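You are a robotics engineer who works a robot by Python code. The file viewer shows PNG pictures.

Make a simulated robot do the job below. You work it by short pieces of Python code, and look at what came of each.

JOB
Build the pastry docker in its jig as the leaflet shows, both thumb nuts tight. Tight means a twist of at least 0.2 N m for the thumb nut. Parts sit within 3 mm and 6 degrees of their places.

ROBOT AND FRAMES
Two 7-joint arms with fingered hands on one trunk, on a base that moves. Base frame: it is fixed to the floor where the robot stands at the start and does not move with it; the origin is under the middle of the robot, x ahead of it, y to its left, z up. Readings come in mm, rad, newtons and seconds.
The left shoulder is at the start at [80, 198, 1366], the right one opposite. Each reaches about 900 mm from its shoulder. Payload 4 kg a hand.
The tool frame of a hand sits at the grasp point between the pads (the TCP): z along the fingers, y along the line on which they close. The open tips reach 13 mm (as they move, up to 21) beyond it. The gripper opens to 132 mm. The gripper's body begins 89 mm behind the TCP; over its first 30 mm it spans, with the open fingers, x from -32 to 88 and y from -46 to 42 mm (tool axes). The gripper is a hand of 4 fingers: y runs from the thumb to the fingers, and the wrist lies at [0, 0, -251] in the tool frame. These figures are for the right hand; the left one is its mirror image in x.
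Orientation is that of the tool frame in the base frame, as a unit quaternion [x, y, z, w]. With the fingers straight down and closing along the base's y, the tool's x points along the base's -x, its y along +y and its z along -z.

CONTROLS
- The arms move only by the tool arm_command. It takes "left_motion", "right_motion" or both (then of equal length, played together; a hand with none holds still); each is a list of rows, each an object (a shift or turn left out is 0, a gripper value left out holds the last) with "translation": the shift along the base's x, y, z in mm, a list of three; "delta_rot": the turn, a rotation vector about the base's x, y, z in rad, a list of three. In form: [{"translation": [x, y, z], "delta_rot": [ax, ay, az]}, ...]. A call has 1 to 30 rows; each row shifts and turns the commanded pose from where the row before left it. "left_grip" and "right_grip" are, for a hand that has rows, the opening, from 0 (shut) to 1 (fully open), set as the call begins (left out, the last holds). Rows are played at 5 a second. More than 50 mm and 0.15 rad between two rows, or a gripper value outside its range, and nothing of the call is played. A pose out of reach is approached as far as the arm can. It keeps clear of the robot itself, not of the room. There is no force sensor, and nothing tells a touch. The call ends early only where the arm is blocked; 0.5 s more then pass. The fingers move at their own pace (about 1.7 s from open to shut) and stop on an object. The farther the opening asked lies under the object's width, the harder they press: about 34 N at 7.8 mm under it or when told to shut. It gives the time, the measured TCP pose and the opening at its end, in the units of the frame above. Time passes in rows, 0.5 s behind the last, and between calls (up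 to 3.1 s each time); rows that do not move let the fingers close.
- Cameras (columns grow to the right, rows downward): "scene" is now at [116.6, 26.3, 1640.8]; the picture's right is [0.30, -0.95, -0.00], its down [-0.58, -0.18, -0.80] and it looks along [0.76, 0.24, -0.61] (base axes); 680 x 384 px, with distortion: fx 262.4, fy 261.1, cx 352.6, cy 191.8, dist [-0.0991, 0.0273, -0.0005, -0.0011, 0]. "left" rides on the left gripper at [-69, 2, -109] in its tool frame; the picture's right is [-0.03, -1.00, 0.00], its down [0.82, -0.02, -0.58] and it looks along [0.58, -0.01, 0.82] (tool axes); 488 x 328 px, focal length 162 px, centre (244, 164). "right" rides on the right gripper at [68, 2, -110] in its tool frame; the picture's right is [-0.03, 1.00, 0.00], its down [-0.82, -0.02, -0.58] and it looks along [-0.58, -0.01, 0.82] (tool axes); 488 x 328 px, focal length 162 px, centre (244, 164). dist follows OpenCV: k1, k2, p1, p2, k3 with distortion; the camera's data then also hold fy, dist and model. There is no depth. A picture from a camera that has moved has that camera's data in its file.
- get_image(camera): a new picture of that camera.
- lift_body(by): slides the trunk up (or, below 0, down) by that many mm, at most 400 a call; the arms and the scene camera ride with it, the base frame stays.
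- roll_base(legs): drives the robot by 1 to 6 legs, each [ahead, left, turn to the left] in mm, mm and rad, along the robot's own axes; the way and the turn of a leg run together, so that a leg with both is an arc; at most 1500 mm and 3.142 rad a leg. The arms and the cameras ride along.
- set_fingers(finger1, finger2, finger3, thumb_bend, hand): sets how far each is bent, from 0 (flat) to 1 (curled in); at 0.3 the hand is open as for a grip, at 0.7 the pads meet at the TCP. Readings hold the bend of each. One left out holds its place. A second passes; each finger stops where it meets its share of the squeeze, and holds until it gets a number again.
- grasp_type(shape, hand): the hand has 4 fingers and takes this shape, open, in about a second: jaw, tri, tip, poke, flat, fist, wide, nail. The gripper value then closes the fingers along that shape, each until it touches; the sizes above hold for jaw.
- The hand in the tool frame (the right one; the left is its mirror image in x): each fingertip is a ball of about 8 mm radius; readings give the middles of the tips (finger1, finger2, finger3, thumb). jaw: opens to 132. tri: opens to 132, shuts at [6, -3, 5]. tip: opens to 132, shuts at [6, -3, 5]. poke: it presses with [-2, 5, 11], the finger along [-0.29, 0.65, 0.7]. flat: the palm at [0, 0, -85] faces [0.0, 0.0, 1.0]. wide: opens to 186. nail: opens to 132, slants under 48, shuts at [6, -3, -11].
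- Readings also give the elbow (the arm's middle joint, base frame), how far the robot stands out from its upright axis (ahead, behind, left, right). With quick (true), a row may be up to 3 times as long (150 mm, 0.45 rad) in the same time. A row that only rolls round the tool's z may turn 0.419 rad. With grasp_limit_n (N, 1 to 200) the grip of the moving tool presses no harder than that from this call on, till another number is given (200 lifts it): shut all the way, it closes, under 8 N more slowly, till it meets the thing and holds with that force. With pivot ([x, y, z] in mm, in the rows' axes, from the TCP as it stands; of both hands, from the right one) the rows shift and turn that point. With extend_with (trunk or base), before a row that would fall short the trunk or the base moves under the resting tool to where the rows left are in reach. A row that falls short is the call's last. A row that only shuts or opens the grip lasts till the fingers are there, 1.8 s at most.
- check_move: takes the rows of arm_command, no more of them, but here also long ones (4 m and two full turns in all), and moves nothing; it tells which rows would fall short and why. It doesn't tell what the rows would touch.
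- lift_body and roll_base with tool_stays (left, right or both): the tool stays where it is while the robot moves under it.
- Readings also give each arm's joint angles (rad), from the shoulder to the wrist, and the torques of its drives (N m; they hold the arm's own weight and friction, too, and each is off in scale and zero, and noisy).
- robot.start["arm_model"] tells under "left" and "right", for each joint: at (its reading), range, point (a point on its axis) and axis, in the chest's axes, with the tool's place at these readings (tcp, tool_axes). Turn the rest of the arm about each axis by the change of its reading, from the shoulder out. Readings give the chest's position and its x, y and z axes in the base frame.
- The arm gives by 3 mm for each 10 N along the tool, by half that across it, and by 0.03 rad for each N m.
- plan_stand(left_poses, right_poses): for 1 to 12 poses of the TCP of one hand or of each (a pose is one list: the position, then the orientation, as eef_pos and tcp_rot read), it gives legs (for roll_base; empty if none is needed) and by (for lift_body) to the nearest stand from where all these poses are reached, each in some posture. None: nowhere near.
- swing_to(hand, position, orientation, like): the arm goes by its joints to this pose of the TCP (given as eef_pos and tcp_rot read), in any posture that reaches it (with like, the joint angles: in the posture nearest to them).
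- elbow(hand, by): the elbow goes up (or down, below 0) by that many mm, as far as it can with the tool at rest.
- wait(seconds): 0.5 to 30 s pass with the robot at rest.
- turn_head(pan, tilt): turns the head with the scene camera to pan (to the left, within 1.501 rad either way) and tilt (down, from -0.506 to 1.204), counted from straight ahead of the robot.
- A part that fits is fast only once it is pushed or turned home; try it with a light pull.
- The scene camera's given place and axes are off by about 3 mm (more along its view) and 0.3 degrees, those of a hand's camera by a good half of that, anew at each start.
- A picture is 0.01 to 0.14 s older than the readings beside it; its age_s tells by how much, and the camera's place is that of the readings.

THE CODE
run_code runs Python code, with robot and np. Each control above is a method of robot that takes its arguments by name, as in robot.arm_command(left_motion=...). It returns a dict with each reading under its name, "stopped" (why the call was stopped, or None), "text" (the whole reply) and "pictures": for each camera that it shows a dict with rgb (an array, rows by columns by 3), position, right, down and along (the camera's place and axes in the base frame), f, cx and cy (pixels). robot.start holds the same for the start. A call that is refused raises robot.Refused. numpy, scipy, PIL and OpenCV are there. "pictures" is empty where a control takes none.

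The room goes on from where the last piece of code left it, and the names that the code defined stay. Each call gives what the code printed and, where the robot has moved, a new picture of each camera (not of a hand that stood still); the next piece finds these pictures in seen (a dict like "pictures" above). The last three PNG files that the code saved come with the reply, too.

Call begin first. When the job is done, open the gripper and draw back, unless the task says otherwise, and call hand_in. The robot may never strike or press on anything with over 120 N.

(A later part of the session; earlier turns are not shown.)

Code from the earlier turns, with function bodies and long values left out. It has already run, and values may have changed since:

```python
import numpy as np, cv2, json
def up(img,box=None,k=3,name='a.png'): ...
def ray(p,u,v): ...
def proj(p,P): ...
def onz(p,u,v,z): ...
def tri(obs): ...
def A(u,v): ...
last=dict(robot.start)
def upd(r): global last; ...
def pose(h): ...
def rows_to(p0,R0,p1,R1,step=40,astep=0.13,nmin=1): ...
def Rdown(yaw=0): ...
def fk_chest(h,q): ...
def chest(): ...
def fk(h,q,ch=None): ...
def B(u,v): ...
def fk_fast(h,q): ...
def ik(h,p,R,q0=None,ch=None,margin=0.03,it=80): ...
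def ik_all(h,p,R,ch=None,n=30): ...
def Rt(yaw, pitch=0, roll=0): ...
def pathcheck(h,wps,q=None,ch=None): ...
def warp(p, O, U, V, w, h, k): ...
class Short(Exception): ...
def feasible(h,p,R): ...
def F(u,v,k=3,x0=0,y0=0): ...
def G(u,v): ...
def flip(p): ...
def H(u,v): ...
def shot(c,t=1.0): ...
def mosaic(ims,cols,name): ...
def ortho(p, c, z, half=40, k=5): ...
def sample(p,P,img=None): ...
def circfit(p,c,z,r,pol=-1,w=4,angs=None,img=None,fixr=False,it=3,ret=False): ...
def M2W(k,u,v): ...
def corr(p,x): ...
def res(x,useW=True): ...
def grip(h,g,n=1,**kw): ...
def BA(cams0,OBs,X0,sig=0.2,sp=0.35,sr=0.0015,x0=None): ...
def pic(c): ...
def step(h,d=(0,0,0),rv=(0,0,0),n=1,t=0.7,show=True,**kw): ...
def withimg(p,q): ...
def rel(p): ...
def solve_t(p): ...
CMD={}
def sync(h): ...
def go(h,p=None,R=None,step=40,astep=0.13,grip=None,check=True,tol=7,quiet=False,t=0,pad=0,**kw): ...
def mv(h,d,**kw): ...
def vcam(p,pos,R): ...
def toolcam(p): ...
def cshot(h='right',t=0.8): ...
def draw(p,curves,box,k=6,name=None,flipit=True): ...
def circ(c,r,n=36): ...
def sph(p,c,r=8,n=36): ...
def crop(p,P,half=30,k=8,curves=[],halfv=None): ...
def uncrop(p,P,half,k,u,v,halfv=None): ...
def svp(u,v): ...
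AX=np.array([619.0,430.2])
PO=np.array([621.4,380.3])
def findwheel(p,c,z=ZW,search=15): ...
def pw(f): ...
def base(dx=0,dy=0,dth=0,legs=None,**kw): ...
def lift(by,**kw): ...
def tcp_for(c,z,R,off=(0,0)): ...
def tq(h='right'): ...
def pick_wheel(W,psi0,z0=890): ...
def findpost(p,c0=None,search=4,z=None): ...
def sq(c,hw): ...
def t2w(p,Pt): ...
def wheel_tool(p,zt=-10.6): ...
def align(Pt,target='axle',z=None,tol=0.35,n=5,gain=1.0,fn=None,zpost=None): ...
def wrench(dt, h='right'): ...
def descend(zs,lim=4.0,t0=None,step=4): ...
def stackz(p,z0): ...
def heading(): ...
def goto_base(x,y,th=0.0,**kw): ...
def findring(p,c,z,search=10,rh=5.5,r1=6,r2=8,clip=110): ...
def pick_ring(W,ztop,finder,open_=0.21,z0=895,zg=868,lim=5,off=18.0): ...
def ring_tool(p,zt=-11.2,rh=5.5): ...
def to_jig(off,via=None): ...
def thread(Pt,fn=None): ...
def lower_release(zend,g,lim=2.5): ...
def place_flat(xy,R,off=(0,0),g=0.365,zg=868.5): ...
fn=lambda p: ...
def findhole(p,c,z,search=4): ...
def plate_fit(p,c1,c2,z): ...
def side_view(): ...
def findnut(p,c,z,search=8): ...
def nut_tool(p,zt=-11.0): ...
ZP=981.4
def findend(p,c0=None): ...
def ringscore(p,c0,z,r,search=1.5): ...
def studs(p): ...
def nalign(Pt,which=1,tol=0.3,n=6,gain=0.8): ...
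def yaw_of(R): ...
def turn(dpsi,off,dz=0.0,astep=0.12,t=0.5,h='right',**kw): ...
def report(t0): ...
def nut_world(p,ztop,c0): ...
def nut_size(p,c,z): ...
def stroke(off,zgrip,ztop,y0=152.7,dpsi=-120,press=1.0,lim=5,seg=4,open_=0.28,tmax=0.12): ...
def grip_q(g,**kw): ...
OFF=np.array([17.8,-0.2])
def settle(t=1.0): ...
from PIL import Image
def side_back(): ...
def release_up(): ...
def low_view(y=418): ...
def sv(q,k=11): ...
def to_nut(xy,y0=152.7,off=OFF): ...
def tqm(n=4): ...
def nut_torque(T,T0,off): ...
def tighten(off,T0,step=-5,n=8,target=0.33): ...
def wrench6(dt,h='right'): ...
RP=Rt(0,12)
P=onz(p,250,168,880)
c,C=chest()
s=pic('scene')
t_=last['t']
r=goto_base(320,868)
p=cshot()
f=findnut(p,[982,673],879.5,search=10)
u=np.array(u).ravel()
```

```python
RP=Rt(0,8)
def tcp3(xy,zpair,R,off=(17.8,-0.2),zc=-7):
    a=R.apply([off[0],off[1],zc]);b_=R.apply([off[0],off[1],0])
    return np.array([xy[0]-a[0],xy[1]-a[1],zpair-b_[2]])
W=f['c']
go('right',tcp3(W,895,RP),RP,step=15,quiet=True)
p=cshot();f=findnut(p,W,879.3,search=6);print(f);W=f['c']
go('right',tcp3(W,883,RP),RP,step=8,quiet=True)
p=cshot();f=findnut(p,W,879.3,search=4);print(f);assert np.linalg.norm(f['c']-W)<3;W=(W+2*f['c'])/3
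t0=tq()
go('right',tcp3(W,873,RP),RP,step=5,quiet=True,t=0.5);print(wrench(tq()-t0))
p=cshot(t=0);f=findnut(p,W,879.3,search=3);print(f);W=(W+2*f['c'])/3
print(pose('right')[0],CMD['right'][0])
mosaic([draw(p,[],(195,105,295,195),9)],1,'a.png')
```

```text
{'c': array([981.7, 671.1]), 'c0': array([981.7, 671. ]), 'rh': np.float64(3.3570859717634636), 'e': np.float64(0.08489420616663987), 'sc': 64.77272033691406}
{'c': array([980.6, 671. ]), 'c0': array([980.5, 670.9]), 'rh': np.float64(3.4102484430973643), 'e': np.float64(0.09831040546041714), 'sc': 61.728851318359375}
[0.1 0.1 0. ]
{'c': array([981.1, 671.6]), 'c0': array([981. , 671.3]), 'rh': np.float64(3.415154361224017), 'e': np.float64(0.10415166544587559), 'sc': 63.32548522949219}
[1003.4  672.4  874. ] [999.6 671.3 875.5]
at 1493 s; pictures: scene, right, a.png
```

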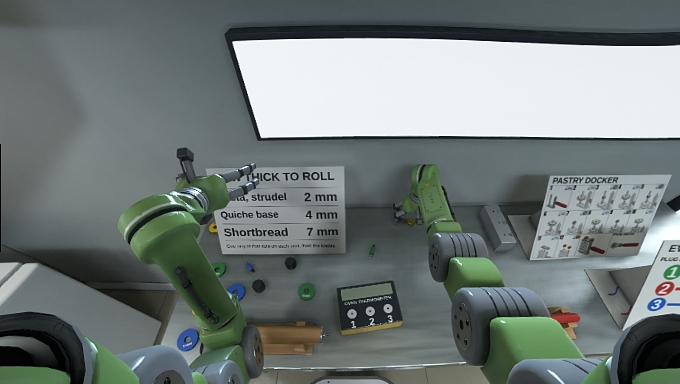

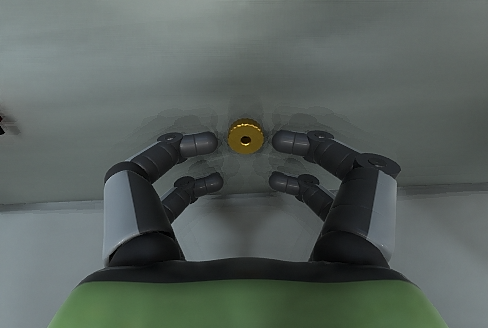

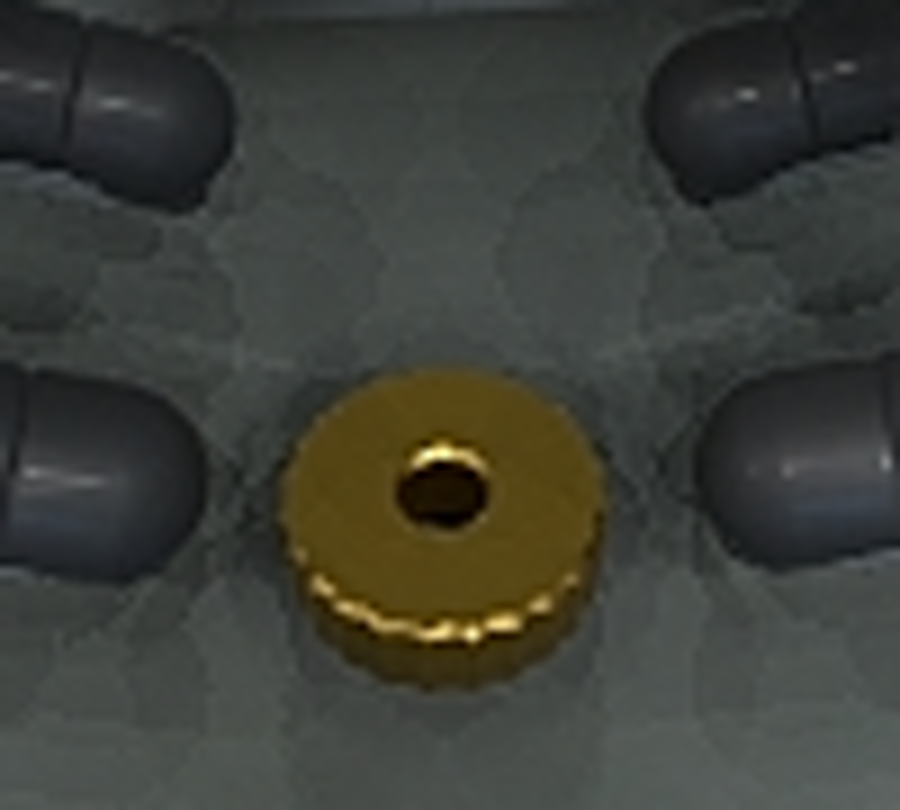

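```python
go('right',tcp3(W,871,RP),RP,step=3,quiet=True,t=0.5);print(wrench(tq()-t0),pose('right')[0])
go('right',tcp3(W,869.8,RP),RP,step=3,quiet=True,t=0.5);F_=wrench(tq()-t0);print(F_,pose('right')[0])
assert F_[2]<6
p1=cshot(t=0)
grip('right',0.0,grasp_limit_n=5);settle(1);print(last['right_grip_width'],last['right_fingertips'],wrench(tq()-t0))
p2=cshot(t=0)
mv('right',[0,0,24],step=8,t=0.7);print(last['right_fingertips'])
p3=cshot(t=0)
mosaic([draw(p,[],(205,105,285,175),6) for p in(p1,p2,p3)],2,'a.png')
```

```text
[-0.1 -0.   0.4] [1002.9  672.5  871.2]
[-0.1 -0.1  0.4] [1002.9  672.3  870.5]
w 16.0 [[17.7, 18.2, -11.4], [-18.1, 10.9, -10.5], [-17.6, -11.3, -11.0], [18.1, -20.6, -10.1]] [0.7, 0.73, 0.73, 0.51]
9.2 [[17.7, 18.2, -11.4], [-18.2, 6.4, -11.5], [-17.2, -6.0, -11.1], [18.2, -17.8, -11.3]] [ 0.3 -0.  -0.2]
right cmd [999.7 671.7 896.3] err [ 3.8 -0.3 -1.9] rot [-0.0, 0.004, 0.002] w 8.4 tipz [-11.4, -11.5, -11.1, -11.5]
[[17.7, 18.2, -11.4], [-18.2, 6.4, -11.5], [-17.2, -6.0, -11.1], [17.6, -17.5, -11.5]]
at 1499 s; pictures: scene, right, a.png
```

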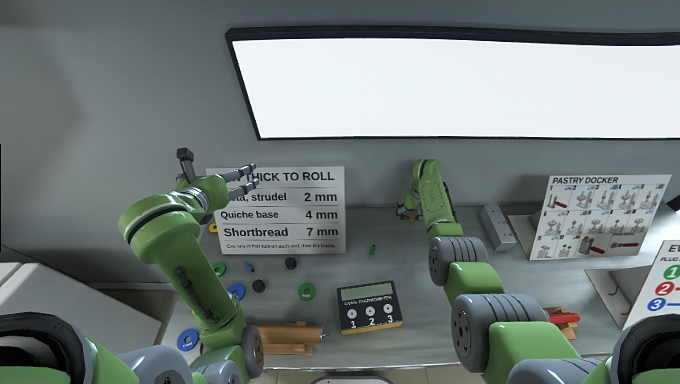

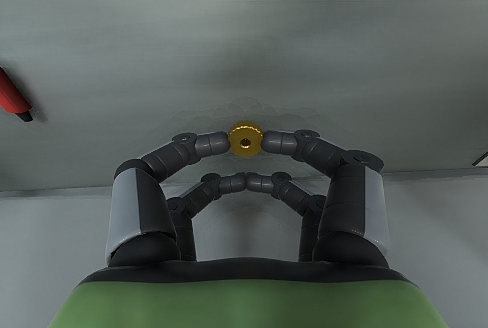

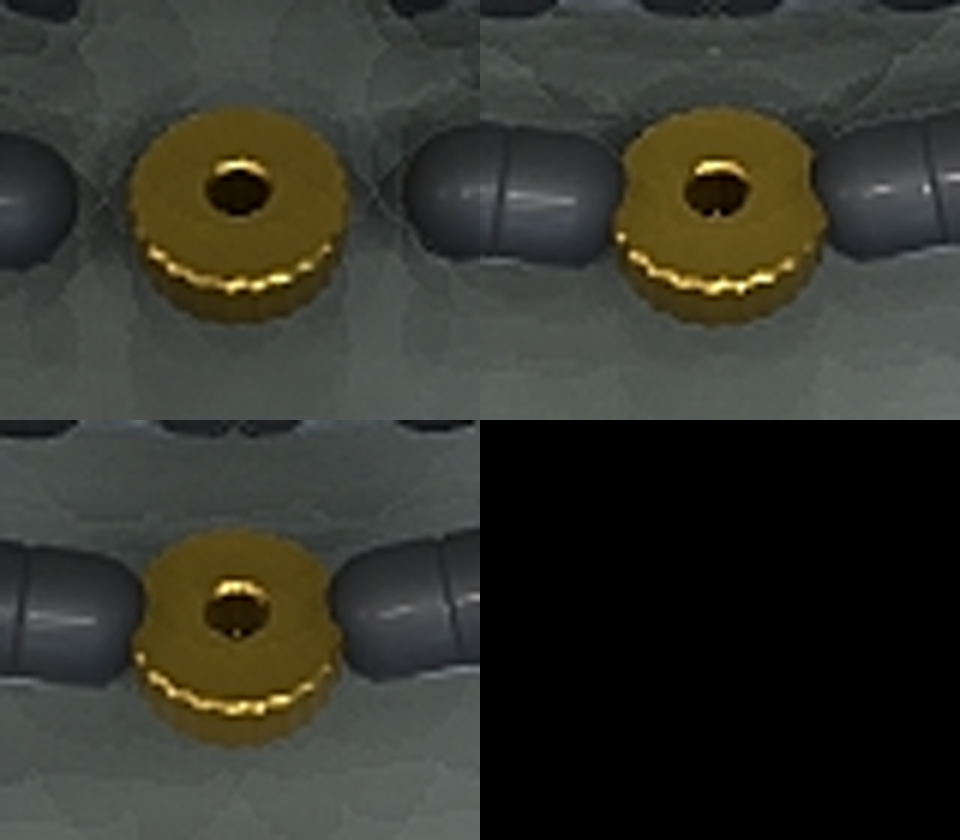

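```python
Pt2,rh,e=nut_tool(p3);print(Pt2,rh,e, t2w(p2,Pt2))
go('right',[930,672,925],RP,step=20,quiet=True)
go('right',[850,668,1030],RP,step=25,quiet=True)
goto_base(70,868)
p=cshot();print(nut_tool(p))
goto_base(62,606)
p=cshot();print(nut_tool(p))
wps=[(tcp3(PO[:2],1025,Rt(y,8)),Rt(y,8)) for y in (0,-45,-87)]+[(tcp3(PO[:2],985,Rt(y,8)),Rt(y,8)) for y in (-87,-50,-22,-60,-100,-127)]+[(tcp3(PO[:2],985,Rt(y,0)),Rt(y,0)) for y in (-127,-87,-50,-22)]
pathcheck('right',wps)
```

```text
[ 18.3   0.2 -11. ] 3.150605605914153 0.17847590761340482 [984.3 672.9 880.2]
base [72.9, 864.8, 0.023] chest [72.3, 866.9, 1410.3] R [ 603.5  665.3 1029.3] L [ 569.8 1174.4 1257.8] [557.0, 275.0, 383.0, 282.0]
(array([ 18.5,   0.3, -11. ]), np.float64(3.279674714166647), np.float64(0.19063388705655848))
base [59.4, 606.6, 0.026] chest [61.6, 607.3, 1409.4] R [ 593.2  408.5 1030.3] L [ 558.1  917.3 1257.2] [556.0, 275.0, 383.0, 282.0]
(array([ 18.5,   0.4, -11. ]), np.float64(3.398920205590818), np.float64(0.2150391333100763))
[ 640.   380.5 1027.5] worst 0.0 [0.09, 0.12, 0.78, 1.15, 2.19, 2.46, 0.55]
[ 634.7  367.3 1027.5] worst 0.0 [0.07, 0.18, 0.69, 1.2, 2.0, 2.57, 1.23]
[ 622.6  361.7 1027.5] worst 0.0 [0.06, 0.23, 0.65, 1.18, 1.77, 2.78, 1.77]
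[622.6 361.7 987.5] worst 0.0 [0.06, 0.28, 0.43, 1.28, 1.92, 2.6, 1.93]
[633.5 366.2 987.5] worst 0.0 [0.07, 0.23, 0.48, 1.29, 2.09, 2.45, 1.42]
[638.7 373.5 987.5] worst 0.0 [0.08, 0.2, 0.52, 1.28, 2.2, 2.38, 0.99]
[630.9 364.3 987.5] worst 0.0 [0.06, 0.24, 0.47, 1.29, 2.04, 2.48, 1.56]
[618.4 361.9 987.5] worst 0.0 [0.06, 0.3, 0.42, 1.27, 1.87, 2.67, 2.1]
[610.4 365.3 987.5] worst 0.0 [0.06, 0.33, 0.4, 1.25, 1.75, 2.83, 2.43]
[610.8 366.  985. ] worst 0.0 [0.12, 0.32, 0.3, 1.41, 1.96, 2.74, 2.5]
[622.5 362.5 985. ] worst 0.0 [0.13, 0.32, 0.38, 1.29, 2.04, 2.64, 1.89]
[633.  366.8 985. ] worst 0.0 [0.12, 0.32, 0.45, 1.19, 2.11, 2.56, 1.32]
[638.  373.8 985. ] worst 0.0 [0.1, 0.31, 0.51, 1.12, 2.14, 2.52, 0.88]
at 1511 s; pictures: scene, right, left
```

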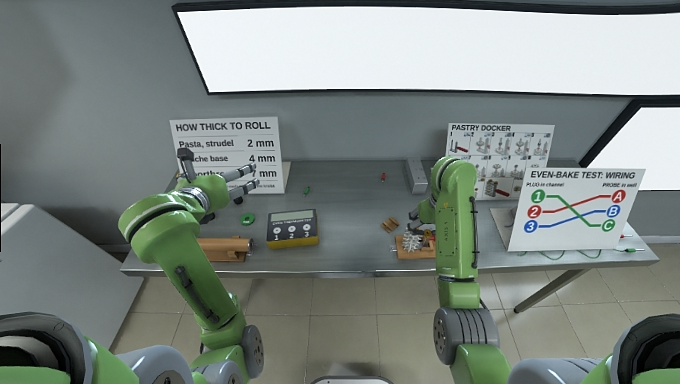

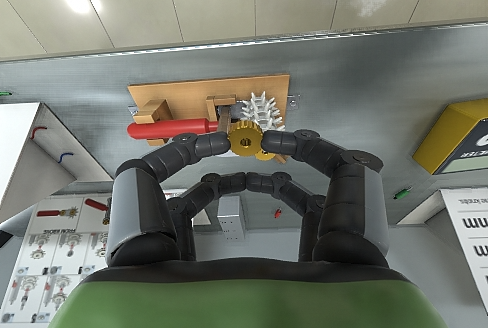

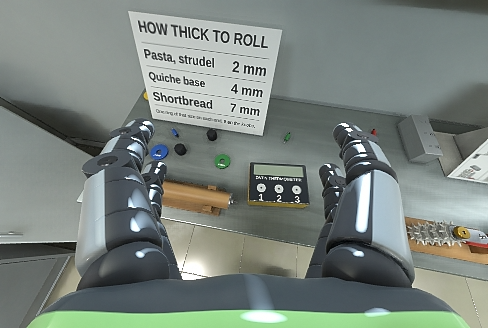

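```python
RN=Rt(-50,8)
go('right',tcp3(PO[:2],1030,RP),RP,quiet=True)
go('right',tcp3(PO[:2],1030,RN),RN,quiet=True)
pa=cshot()
go('right',tcp3(PO[:2],1015,RN),RN,quiet=True)
pb=cshot()
print(pose('right')[0],CMD['right'][0],t2w(pb,Pt2))
mosaic([draw(p,[np.r_[PO[:2],991.4],np.r_[AX[:2],993.4]],(185,50,305,170),5) for p in (pa,pb)],2,'a.png')
```

```text
[ 634.2  366.3 1017. ] [ 633.5  366.2 1017.5] [ 622.9  381.2 1025.9]
at 1516 s; pictures: scene, right, a.png
```

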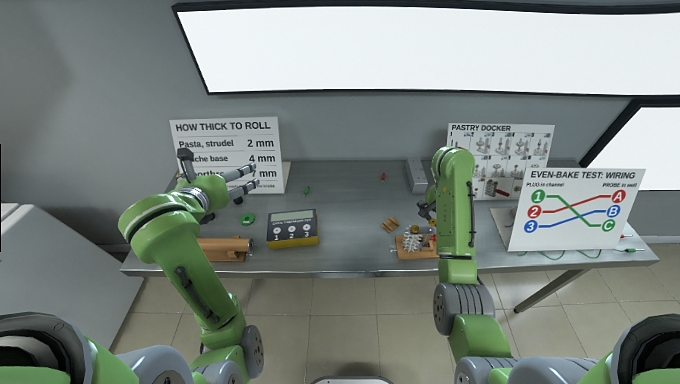

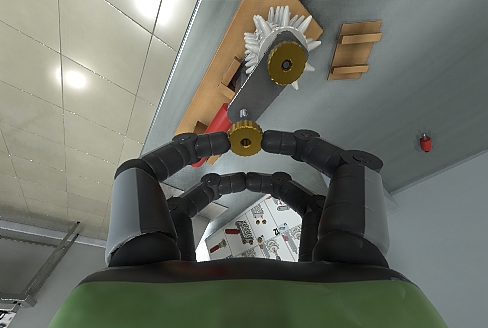

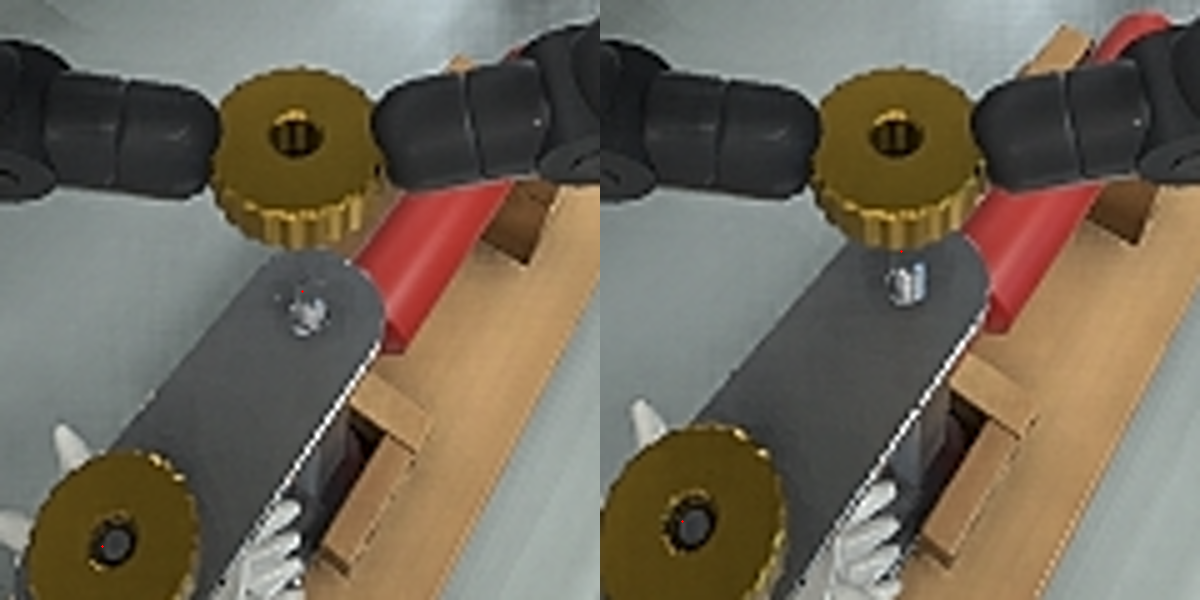

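```python
def bright(q,g=1.0):
    q=dict(q);q['rgb']=np.clip(q['rgb'].astype(float)*g,0,255).astype(np.uint8);return q
mosaic([draw(bright(p3,1.6),[],(220,112,270,162),12),draw(bright(pb,1.6),[],(220,112,270,162),12)],2,'a.png')
ims=[]
for p in (pa,pb):
    for z in (ZP,991.4):
        im=ortho(bright(p['meas'],1.6),PO[:2],z,20,12).copy()
        n=im.shape[0]//2;im[n,:]=[255,0,0];im[:,n]=[255,0,0]
        ims.append(im)
Image.fromarray(np.vstack([np.hstack(ims[:2]),np.hstack(ims[2:])])).save('b.png')
for p in (pa,pb):
    print(findnut(p['meas'],[620,431],992.5,search=5))
```

```text
{'c': array([619.6, 429.5]), 'c0': array([619.2, 429.8]), 'rh': np.float64(3.364239890919179), 'e': np.float64(0.10613300651922586), 'sc': 39.371273040771484}
{'c': array([620. , 429.3]), 'c0': array([619.8, 429.5]), 'rh': np.float64(3.296687517299938), 'e': np.float64(0.08293396110068718), 'sc': 39.40388488769531}
at 1516 s; pictures: a.png, b.png
```

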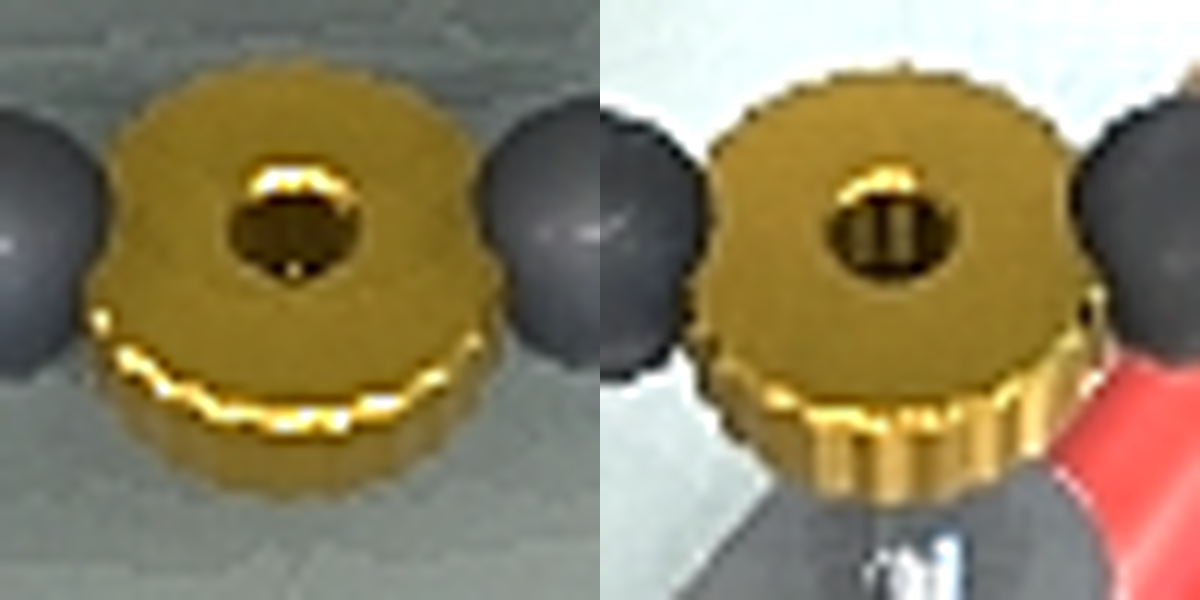

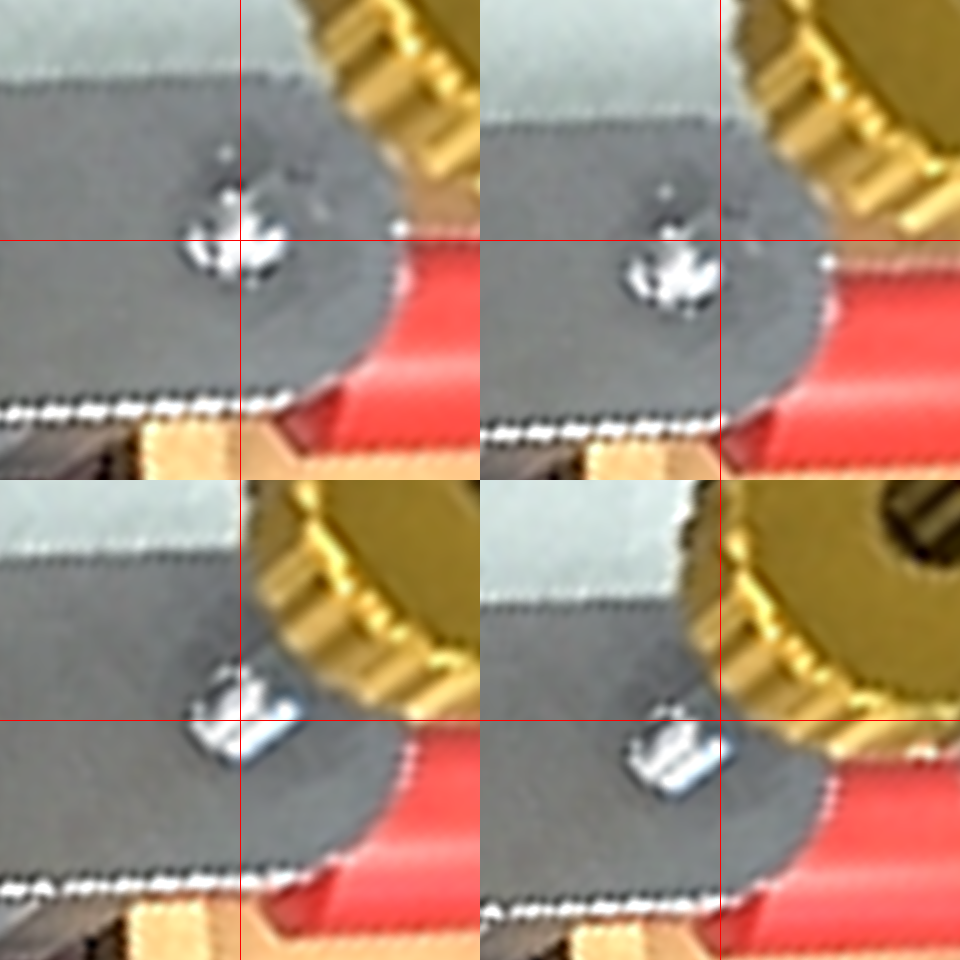

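```python
Pt2=nut_tool(pb)[0];print(Pt2)
DP=np.array([2.05,-49.9])
def nalign2(tol=0.3,n=6,gain=0.8):
    for i in range(n):
        p=cshot();f=findnut(p['meas'],[620,430],992.5,search=5);assert f['e']<0.3 and abs(f['rh']-3.3)<0.4,f
        w=t2w(p,Pt2);d=f['c']+DP-w[:2]
        print('cmd',CMD['right'][0],'nut1',f['c'],'nut top z',w[2].round(1),'delta',np.round(d,2).tolist())
        assert np.linalg.norm(d)<5
        if np.linalg.norm(d)<tol or i==n-1:break
        mv('right',np.r_[gain*d,0],quiet=True)
    return p,d
p,d=nalign2(n=3)
go('right',np.r_[CMD['right'][0][:2],995.5+2.5],step=6,quiet=True)
p,d=nalign2()
mosaic([draw(bright(p,1.4),[],(195,70,305,170),9)],1,'a.png')
```

```text
[ 18.4   0.4 -11. ]
cmd [ 633.5  366.2 1017.5] nut1 [619.9 429.3] nut top z 1025.9 delta [-0.95, -2.03]
cmd [ 632.7  364.6 1017.5] nut1 [618.8 429.1] nut top z 1026.0 delta [0.67, 0.03]
cmd [ 633.3  364.6 1017.5] nut1 [619.2 429.3] nut top z 1024.0 delta [0.11, -0.23]
cmd [633.3 364.6 998. ] nut1 [618.9 429.3] nut top z 1005.1 delta [0.54, 0.22]
cmd [633.7 364.8 998. ] nut1 [619.2 429.5] nut top z 1005.8 delta [0.29, 0.21]
cmd [633.9 364.9 998. ] nut1 [618.8 430. ] nut top z 1005.9 delta [0.13, -0.79]
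cmd [634.1 364.3 998. ] nut1 [620.7 429.9] nut top z 1006.4 delta [0.12, 0.07]
at 1526 s; pictures: scene, right, a.png
```

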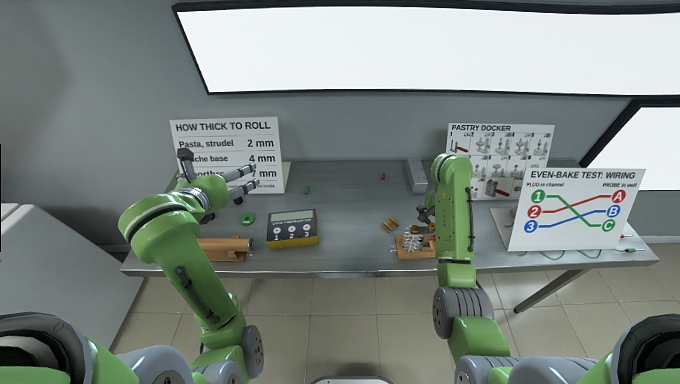

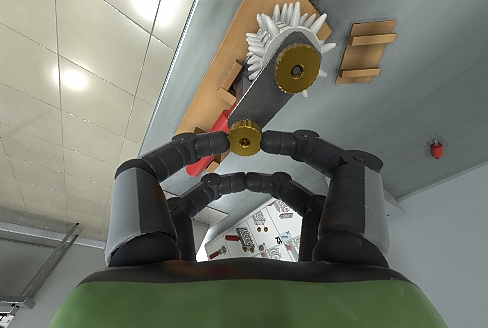

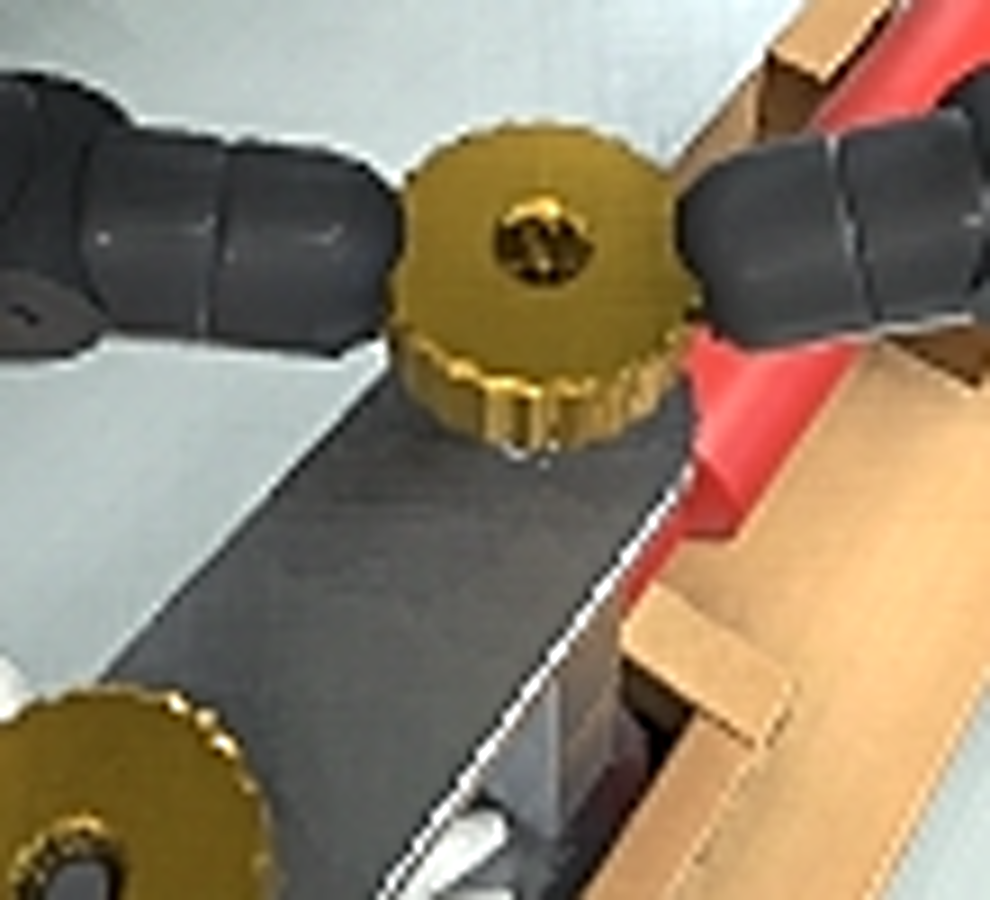

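```python
T0,_=tqm(3)
ims=[]
for z in (995.5,994,992.5,991,989.5,988.3,987.3):
    go('right',np.r_[CMD['right'][0][:2],z],step=3,t=0.6,quiet=True)
    F_=wrench(tq()-T0);p=cshot(t=0);pt=nut_tool(p)[0]
    print('z',z,'meas',pose('right')[0],'F',F_,'nut in tool',pt)
    ims.append(draw(bright(p,1.4),[],(215,110,275,165),5))
    if F_[2]>2.5 or abs(pt[0]-Pt2[0])>0.9: print('contact');break
mosaic(ims,4,'a.png')
```

```text
z 995.5 meas [632.8 365.  994.5] F [-0.2 -0.   0.1] nut in tool [ 18.5   0.4 -11. ]
z 994 meas [634.3 363.6 992.7] F [ 0.  -0.   0.1] nut in tool [ 18.5   0.4 -11. ]
z 992.5 meas [634.  363.8 990. ] F [ 0.3  0.3 -0.1] nut in tool [ 18.6   0.4 -11. ]
z 991 meas [633.4 363.6 989.2] F [ 0.  -0.  -0.1] nut in tool [ 18.6   0.4 -11. ]
z 989.5 meas [634.2 364.  989. ] F [ 0.1  0.  -0.1] nut in tool [ 18.5   0.5 -11. ]
z 988.3 meas [633.9 364.5 987.3] F [0.1 0.1 0.1] nut in tool [ 18.5   0.3 -11. ]
z 987.3 meas [633.  364.4 988. ] F [ 0.6 -0.2  1.6] nut in tool [ 18.    0.1 -11. ]
at 1535 s; pictures: scene, right, a.png
```

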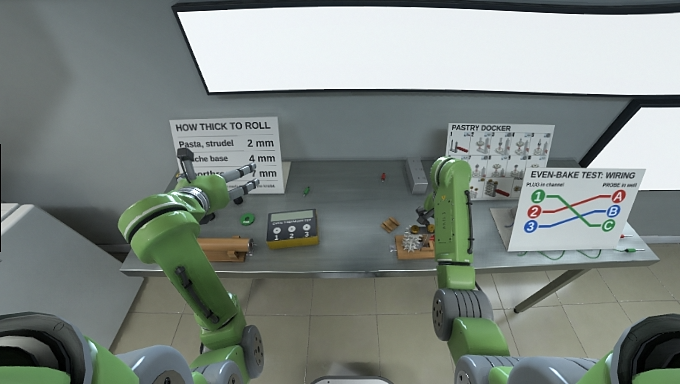

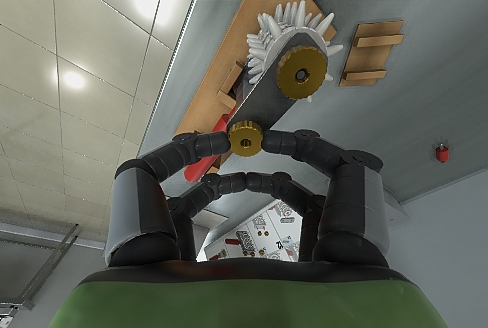

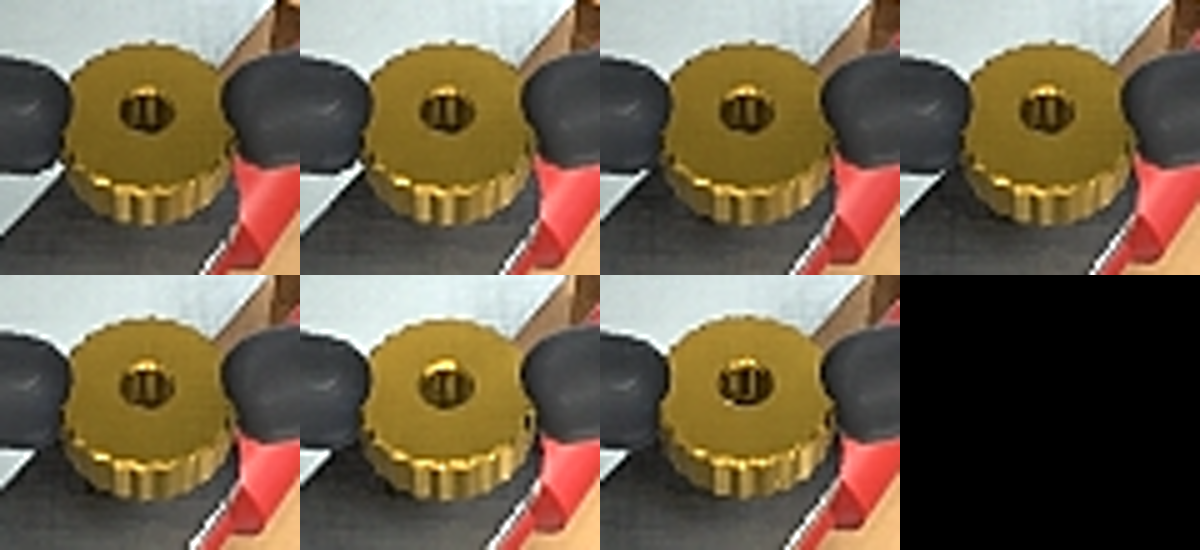

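```python
OFFN=(19.9,0.3)
mv('right',[0,0,-0.5],quiet=True,t=0.5);report(T0)
ims=[]
for k in range(3):
    turn(-21,OFFN,dz=-0.15);report(T0);ims.append(draw(bright(cshot(t=0),1.4),[],(205,105,285,175),5))
mosaic(ims,3,'a.png')
```

```text
yaw cmd -50.0 meas -50.1 err [-0.9  0.2  0.9] F [ 0.3 -0.3  2.4] j7 -0.02 q7 1.42 tips [18.3, 17.8, -10.0] [18.1, -17.4, -11.5]
yaw cmd -71.0 meas -70.7 err [-0.7 -0.8 -0.2] F [-0.2 -1.2  3.1] j7 -0.02 q7 1.72 tips [18.3, 17.8, -10.0] [18.1, -17.4, -11.5]
yaw cmd -92.0 meas -92.0 err [-0.5  0.8  0.1] F [-1.3 -1.   3.7] j7 0.01 q7 2.00 tips [17.3, 17.2, -11.4] [18.1, -17.4, -11.5]
yaw cmd -113.0 meas -112.8 err [ 0.3 -0.1 -0.2] F [-1.   0.2  1.5] j7 0.00 q7 2.26 tips [17.3, 17.2, -11.4] [18.1, -17.4, -11.5]
at 1541 s; pictures: scene, right, a.png
```

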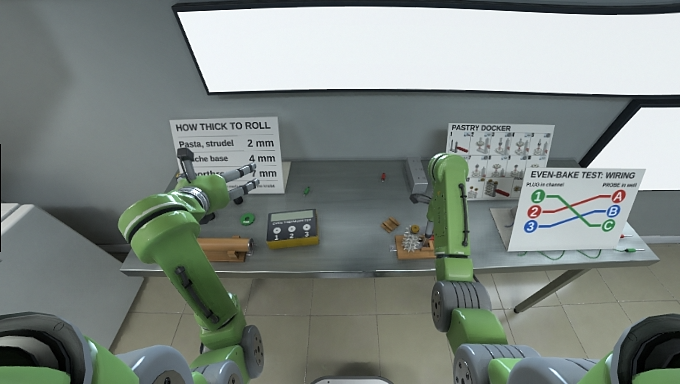

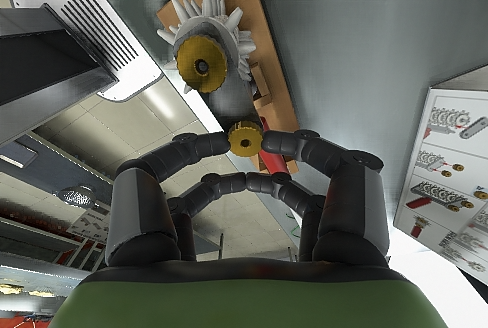

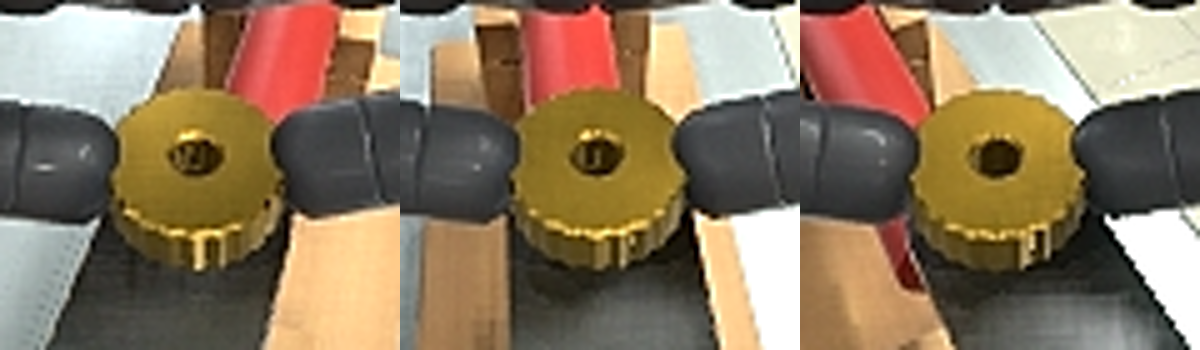

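```python
grip_q(0.28);settle(0.5)
go('right',np.r_[CMD['right'][0][:2],1006],step=10,quiet=True)
N2=np.array([621.7,379.7])
go('right',tcp_for(N2,1006,Rt(-87,0),OFF),Rt(-87,0),quiet=True)
p=cshot();f=findnut(p,N2,996,search=5);print(f);pc=p
go('right',tcp_for(f['c'],1003,Rt(-25,0),OFF),Rt(-25,0),quiet=True)
p=cshot();f=findnut(p,N2,996,search=5);print(f)
for z in (994,995,996,997,998): print(z,findnut(pc,N2,z,search=5)['c'],findnut(p,N2,z,search=5)['c'])
go('right',tcp_for(f['c'],992,Rt(-25,0),OFF),Rt(-25,0),step=6,quiet=True)
hit,ims=stroke(OFF,985.5,996,y0=-25,dpsi=-100,press=0.7,tmax=0.07,lim=6,seg=3)
mosaic(ims,2,'a.png')
```

```text
{'c': array([621.8, 380.3]), 'c0': array([621.5, 380.4]), 'rh': np.float64(3.31773270185575), 'e': np.float64(0.09472543098690982), 'sc': 37.575279235839844}
{'c': array([621.4, 379.4]), 'c0': array([621.2, 379.7]), 'rh': np.float64(3.338862128644919), 'e': np.float64(0.18356755233723332), 'sc': 38.6506462097168}
994 [621.9 379.4] [622.1 379. ]
995 [621.8 379.8] [621.8 379.2]
996 [621.8 380.3] [621.4 379.4]
997 [621.8 380.7] [621.  379.6]
998 [621.8 381.1] [620.6 379.8]
centre err [-0.   0.3] nut at [622.4 378.3] hole r 3.40 tcp [637.4 371.9 985. ]
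yaw cmd -25.0 meas -25.0 err [-0.2 -0.3  0.2] F [-0.3 -0.4  0. ] j7 -0.01 q7 0.99 tips [17.8, 18.4, -11.6] [18.1, -17.1, -11.3]
yaw cmd -58.3 meas -58.2 err [-0.9 -0.8  0.6] F [-0.4  0.3  2.2] j7 -0.03 q7 1.51 tips [17.8, 18.4, -11.6] [18.1, -17.1, -11.3]
yaw cmd -91.7 meas -91.6 err [-0.4 -0.6  0. ] F [0.2 0.3 2. ] j7 -0.01 q7 2.02 tips [17.8, 18.4, -11.6] [18.1, -17.1, -11.3]
yaw cmd -125.0 meas -124.9 err [-1.   0.4 -0.3] F [0.3 0.5 0.6] j7 0.00 q7 2.54 tips [17.8, 18.4, -11.6] [18.1, -17.1, -11.3]
at 1561 s; pictures: scene, right, a.png
```

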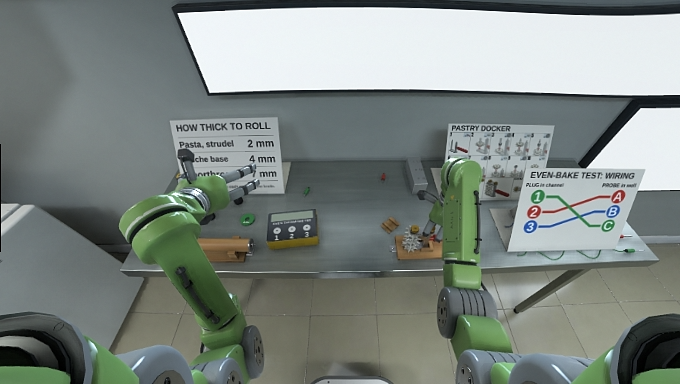

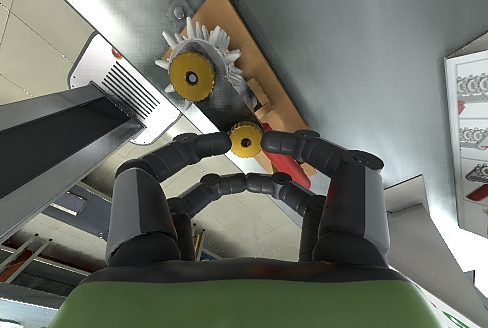

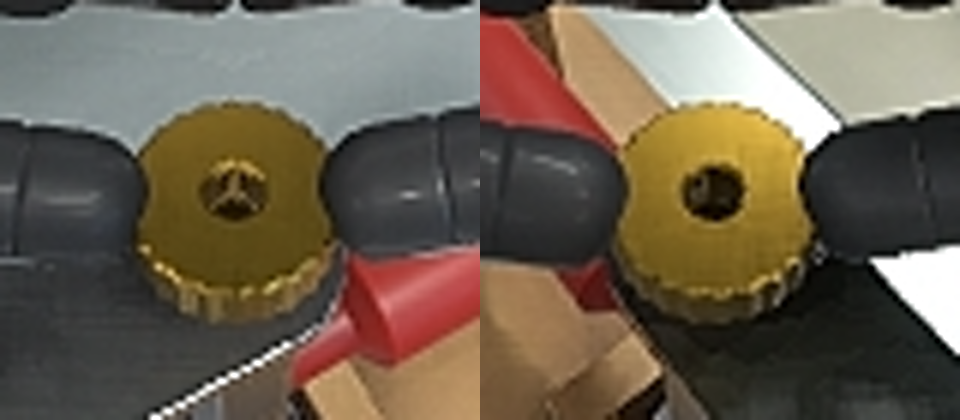

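```python
import io,contextlib
nst=1
def strokes(n):
    global nst
    allims=[]
    for i in range(n):
        zg=max(982.2,985.3-0.28*nst);zt=max(991.3,995.7-0.28*nst)
        buf=io.StringIO()
        try:
            with contextlib.redirect_stdout(buf):
                hit,ims=stroke(OFF,zg,zt,y0=-25,dpsi=-100,press=0.3,tmax=0.07,lim=8,seg=3)
        except Exception as e:
            print(buf.getvalue());raise
        nst+=1;allims+=ims
        L=buf.getvalue().splitlines()
        print(nst,L[0]);print('   ',[l[l.index('F ['):l.index('q7')] for l in L[1:]])
        if hit: print('HIT');break
    mosaic(allims[-4:],2,'a.png')
    return hit
strokes(7)
```

```text
2 centre err [-0.1  0.1] nut at [621.8 378.8] hole r 3.37 tcp [637.5 371.6 985.4]
    ['F [-0.8 -0.8 -0. ] j7 -0.02 ', 'F [-1.1 -1.2  0.7] j7 0.02 ', 'F [-0.7 -0.1  2.2] j7 0.00 ', 'F [-0.5  0.1  1.2] j7 -0.01 ']
3 centre err [-0.   0.4] nut at [621.1 379.4] hole r 3.39 tcp [639.1 371.4 984.8]
    ['F [-0.9 -2.3 -0.1] j7 -0.02 ', 'F [-1.6 -2.1  0.3] j7 0.01 ', 'F [-0.7 -0.   0.1] j7 -0.01 ', 'F [ 0.3  0.  -2. ] j7 -0.01 ']
4 centre err [-0.1  0.4] nut at [622.  378.4] hole r 3.40 tcp [637.4 371.  985.3]
    ['F [-0.6 -1.1  0.2] j7 -0.03 ', 'F [-1.4 -1.6  2.5] j7 0.00 ', 'F [-1.5 -0.4  1.4] j7 -0.01 ', 'F [0.9 1.9 0. ] j7 0.00 ']
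5 centre err [0.  0.4] nut at [623.  379.9] hole r 3.42 tcp [638.3 372.4 983.9]
    ['F [ 0.7 -0.3  1.4] j7 -0.02 ', 'F [ 0.6 -0.4  0.4] j7 -0.02 ', 'F [0.1 0.6 1.9] j7 0.00 ', 'F [1.9 1.6 0.1] j7 -0.01 ']
6 centre err [0.8 0.5] nut at [621.9 379.3] hole r 3.38 tcp [637.2 371.5 983.2]
    ['F [-0.7 -1.1  0.3] j7 0.00 ', 'F [-0.5  0.2 -0. ] j7 -0.01 ', 'F [-0.5 -0.1  0.3] j7 0.00 ', 'F [0.  0.6 0.4] j7 0.00 ']
7 centre err [0. 0.] nut at [623.  379.1] hole r 3.38 tcp [639.  371.  982.2]
    ['F [-1.1 -1.7  0.1] j7 0.01 ', 'F [-0.3  0.4 -0.4] j7 -0.01 ', 'F [-0.4 -0.   0.1] j7 -0.01 ', 'F [-0.   0.3  0.6] j7 -0.02 ']
8 centre err [ 0.3 -0.4] nut at [622.3 380.1] hole r 3.44 tcp [638.5 371.6 982.8]
    ['F [-0.9 -0.9  0.2] j7 -0.03 ', 'F [-0.6  0.2 -1.3] j7 -0.02 ', 'F [-0.8  0.   0.9] j7 -0.01 ', 'F [-0.7 -0.3  1.2] j7 -0.02 ']
at 1674 s; pictures: scene, a.png
```

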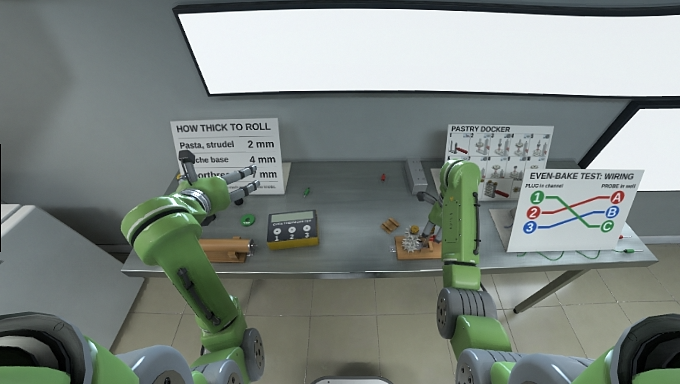

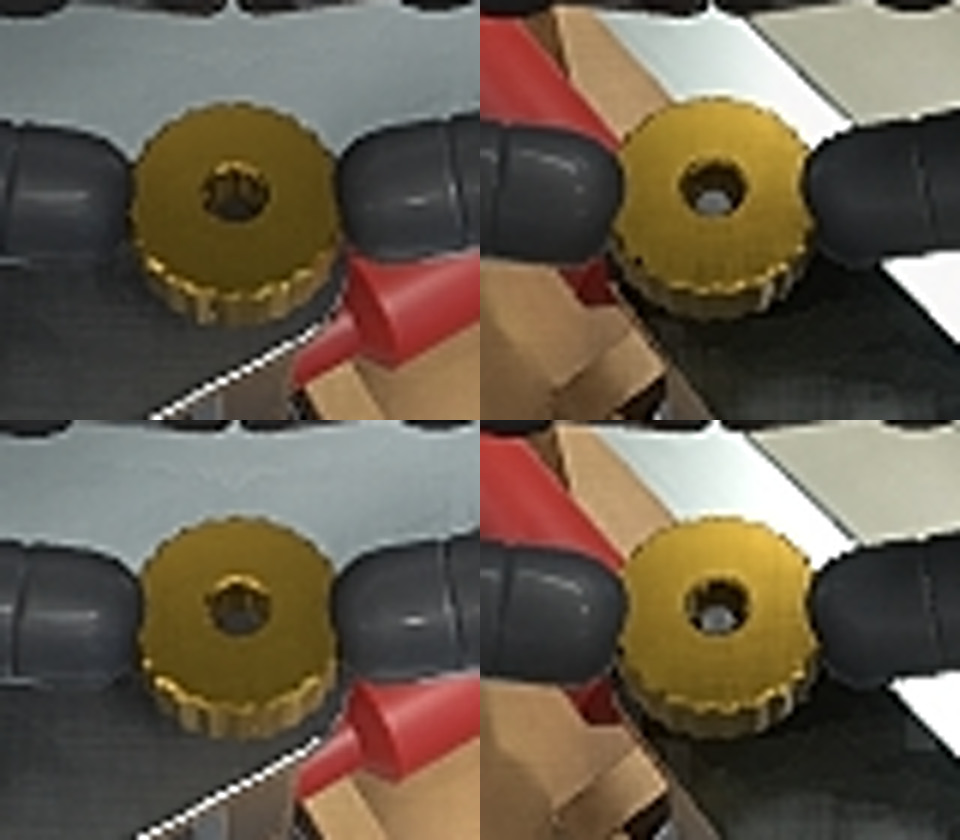

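```python
hit=strokes(8)
```

```text
9 centre err [-0.1 -0.4] nut at [621.8 379.9] hole r 3.37 tcp [639.  370.8 982.2]
    ['F [-0.8 -1.3  0.4] j7 -0.03 ', 'F [-1.  -0.6  0.5] j7 0.00 ', 'F [-0.8 -0.1  1. ] j7 0.00 ', 'F [ 0.6  1.8 -0.1] j7 0.00 ']
10 centre err [0.  0.4] nut at [622.7 379.1] hole r 3.52 tcp [637.4 371.  983. ]
    ['F [-0.7 -1.   0.1] j7 -0.01 ', 'F [-0.4 -0.7  2.5] j7 -0.01 ', 'F [-1.5 -1.8  1.1] j7 -0.02 ', 'F [-0.3  0.   1.2] j7 -0.02 ']
11 centre err [ 0.2 -0.6] nut at [623. 380.] hole r 3.47 tcp [639.2 373.  980.9]
    ['F [-0.3 -1.3  1. ] j7 0.02 ', 'F [-1.  -0.8  0.2] j7 0.01 ', 'F [-2.  -1.8  1.3] j7 0.04 ', 'F [-0.6 -0.1  0.7] j7 -0.03 ']
12 centre err [ 0.1 -0.2] nut at [622.9 378.9] hole r 3.41 tcp [637.6 372.3 982. ]
    ['F [-0.7 -1.   0. ] j7 0.03 ', 'F [-1.1 -0.4  2.1] j7 -0.01 ', 'F [-0.7 -0.2  2.8] j7 -0.01 ', 'F [-0.7  0.1  1.4] j7 0.00 ']
13 centre err [0.  0.5] nut at [622.  379.1] hole r 3.59 tcp [637.5 370.7 981.8]
    ['F [-0.8 -0.7  1.5] j7 0.03 ', 'F [-0.8 -0.3  1.9] j7 0.00 ', 'F [-0.9 -0.3  0.7] j7 -0.02 ', 'F [-0.6  0.1  2.3] j7 -0.02 ']
14 centre err [ 0.1 -0.8] nut at [622.7 378.5] hole r 3.42 tcp [638.7 372.7 980.7]
    ['F [-0.8 -1.1  0.3] j7 -0.02 ', 'F [-0.6 -0.2  1. ] j7 0.01 ', 'F [-0.3 -0.3  1.9] j7 0.00 ', 'F [-0.4 -0.   1.3] j7 -0.01 ']
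15 centre err [ 0.4 -0.1] nut at [623.1 379.7] hole r 3.48 tcp [638.  372.7 982.1]
    ['F [-0.4 -0.6 -0.6] j7 -0.03 ', 'F [-0.5 -0.2  0.2] j7 0.01 ', 'F [-0.1  0.  -0. ] j7 0.01 ', 'F [0.8 0.  2.1] j7 0.07 ']
HIT
at 1788 s; pictures: scene, a.png
```

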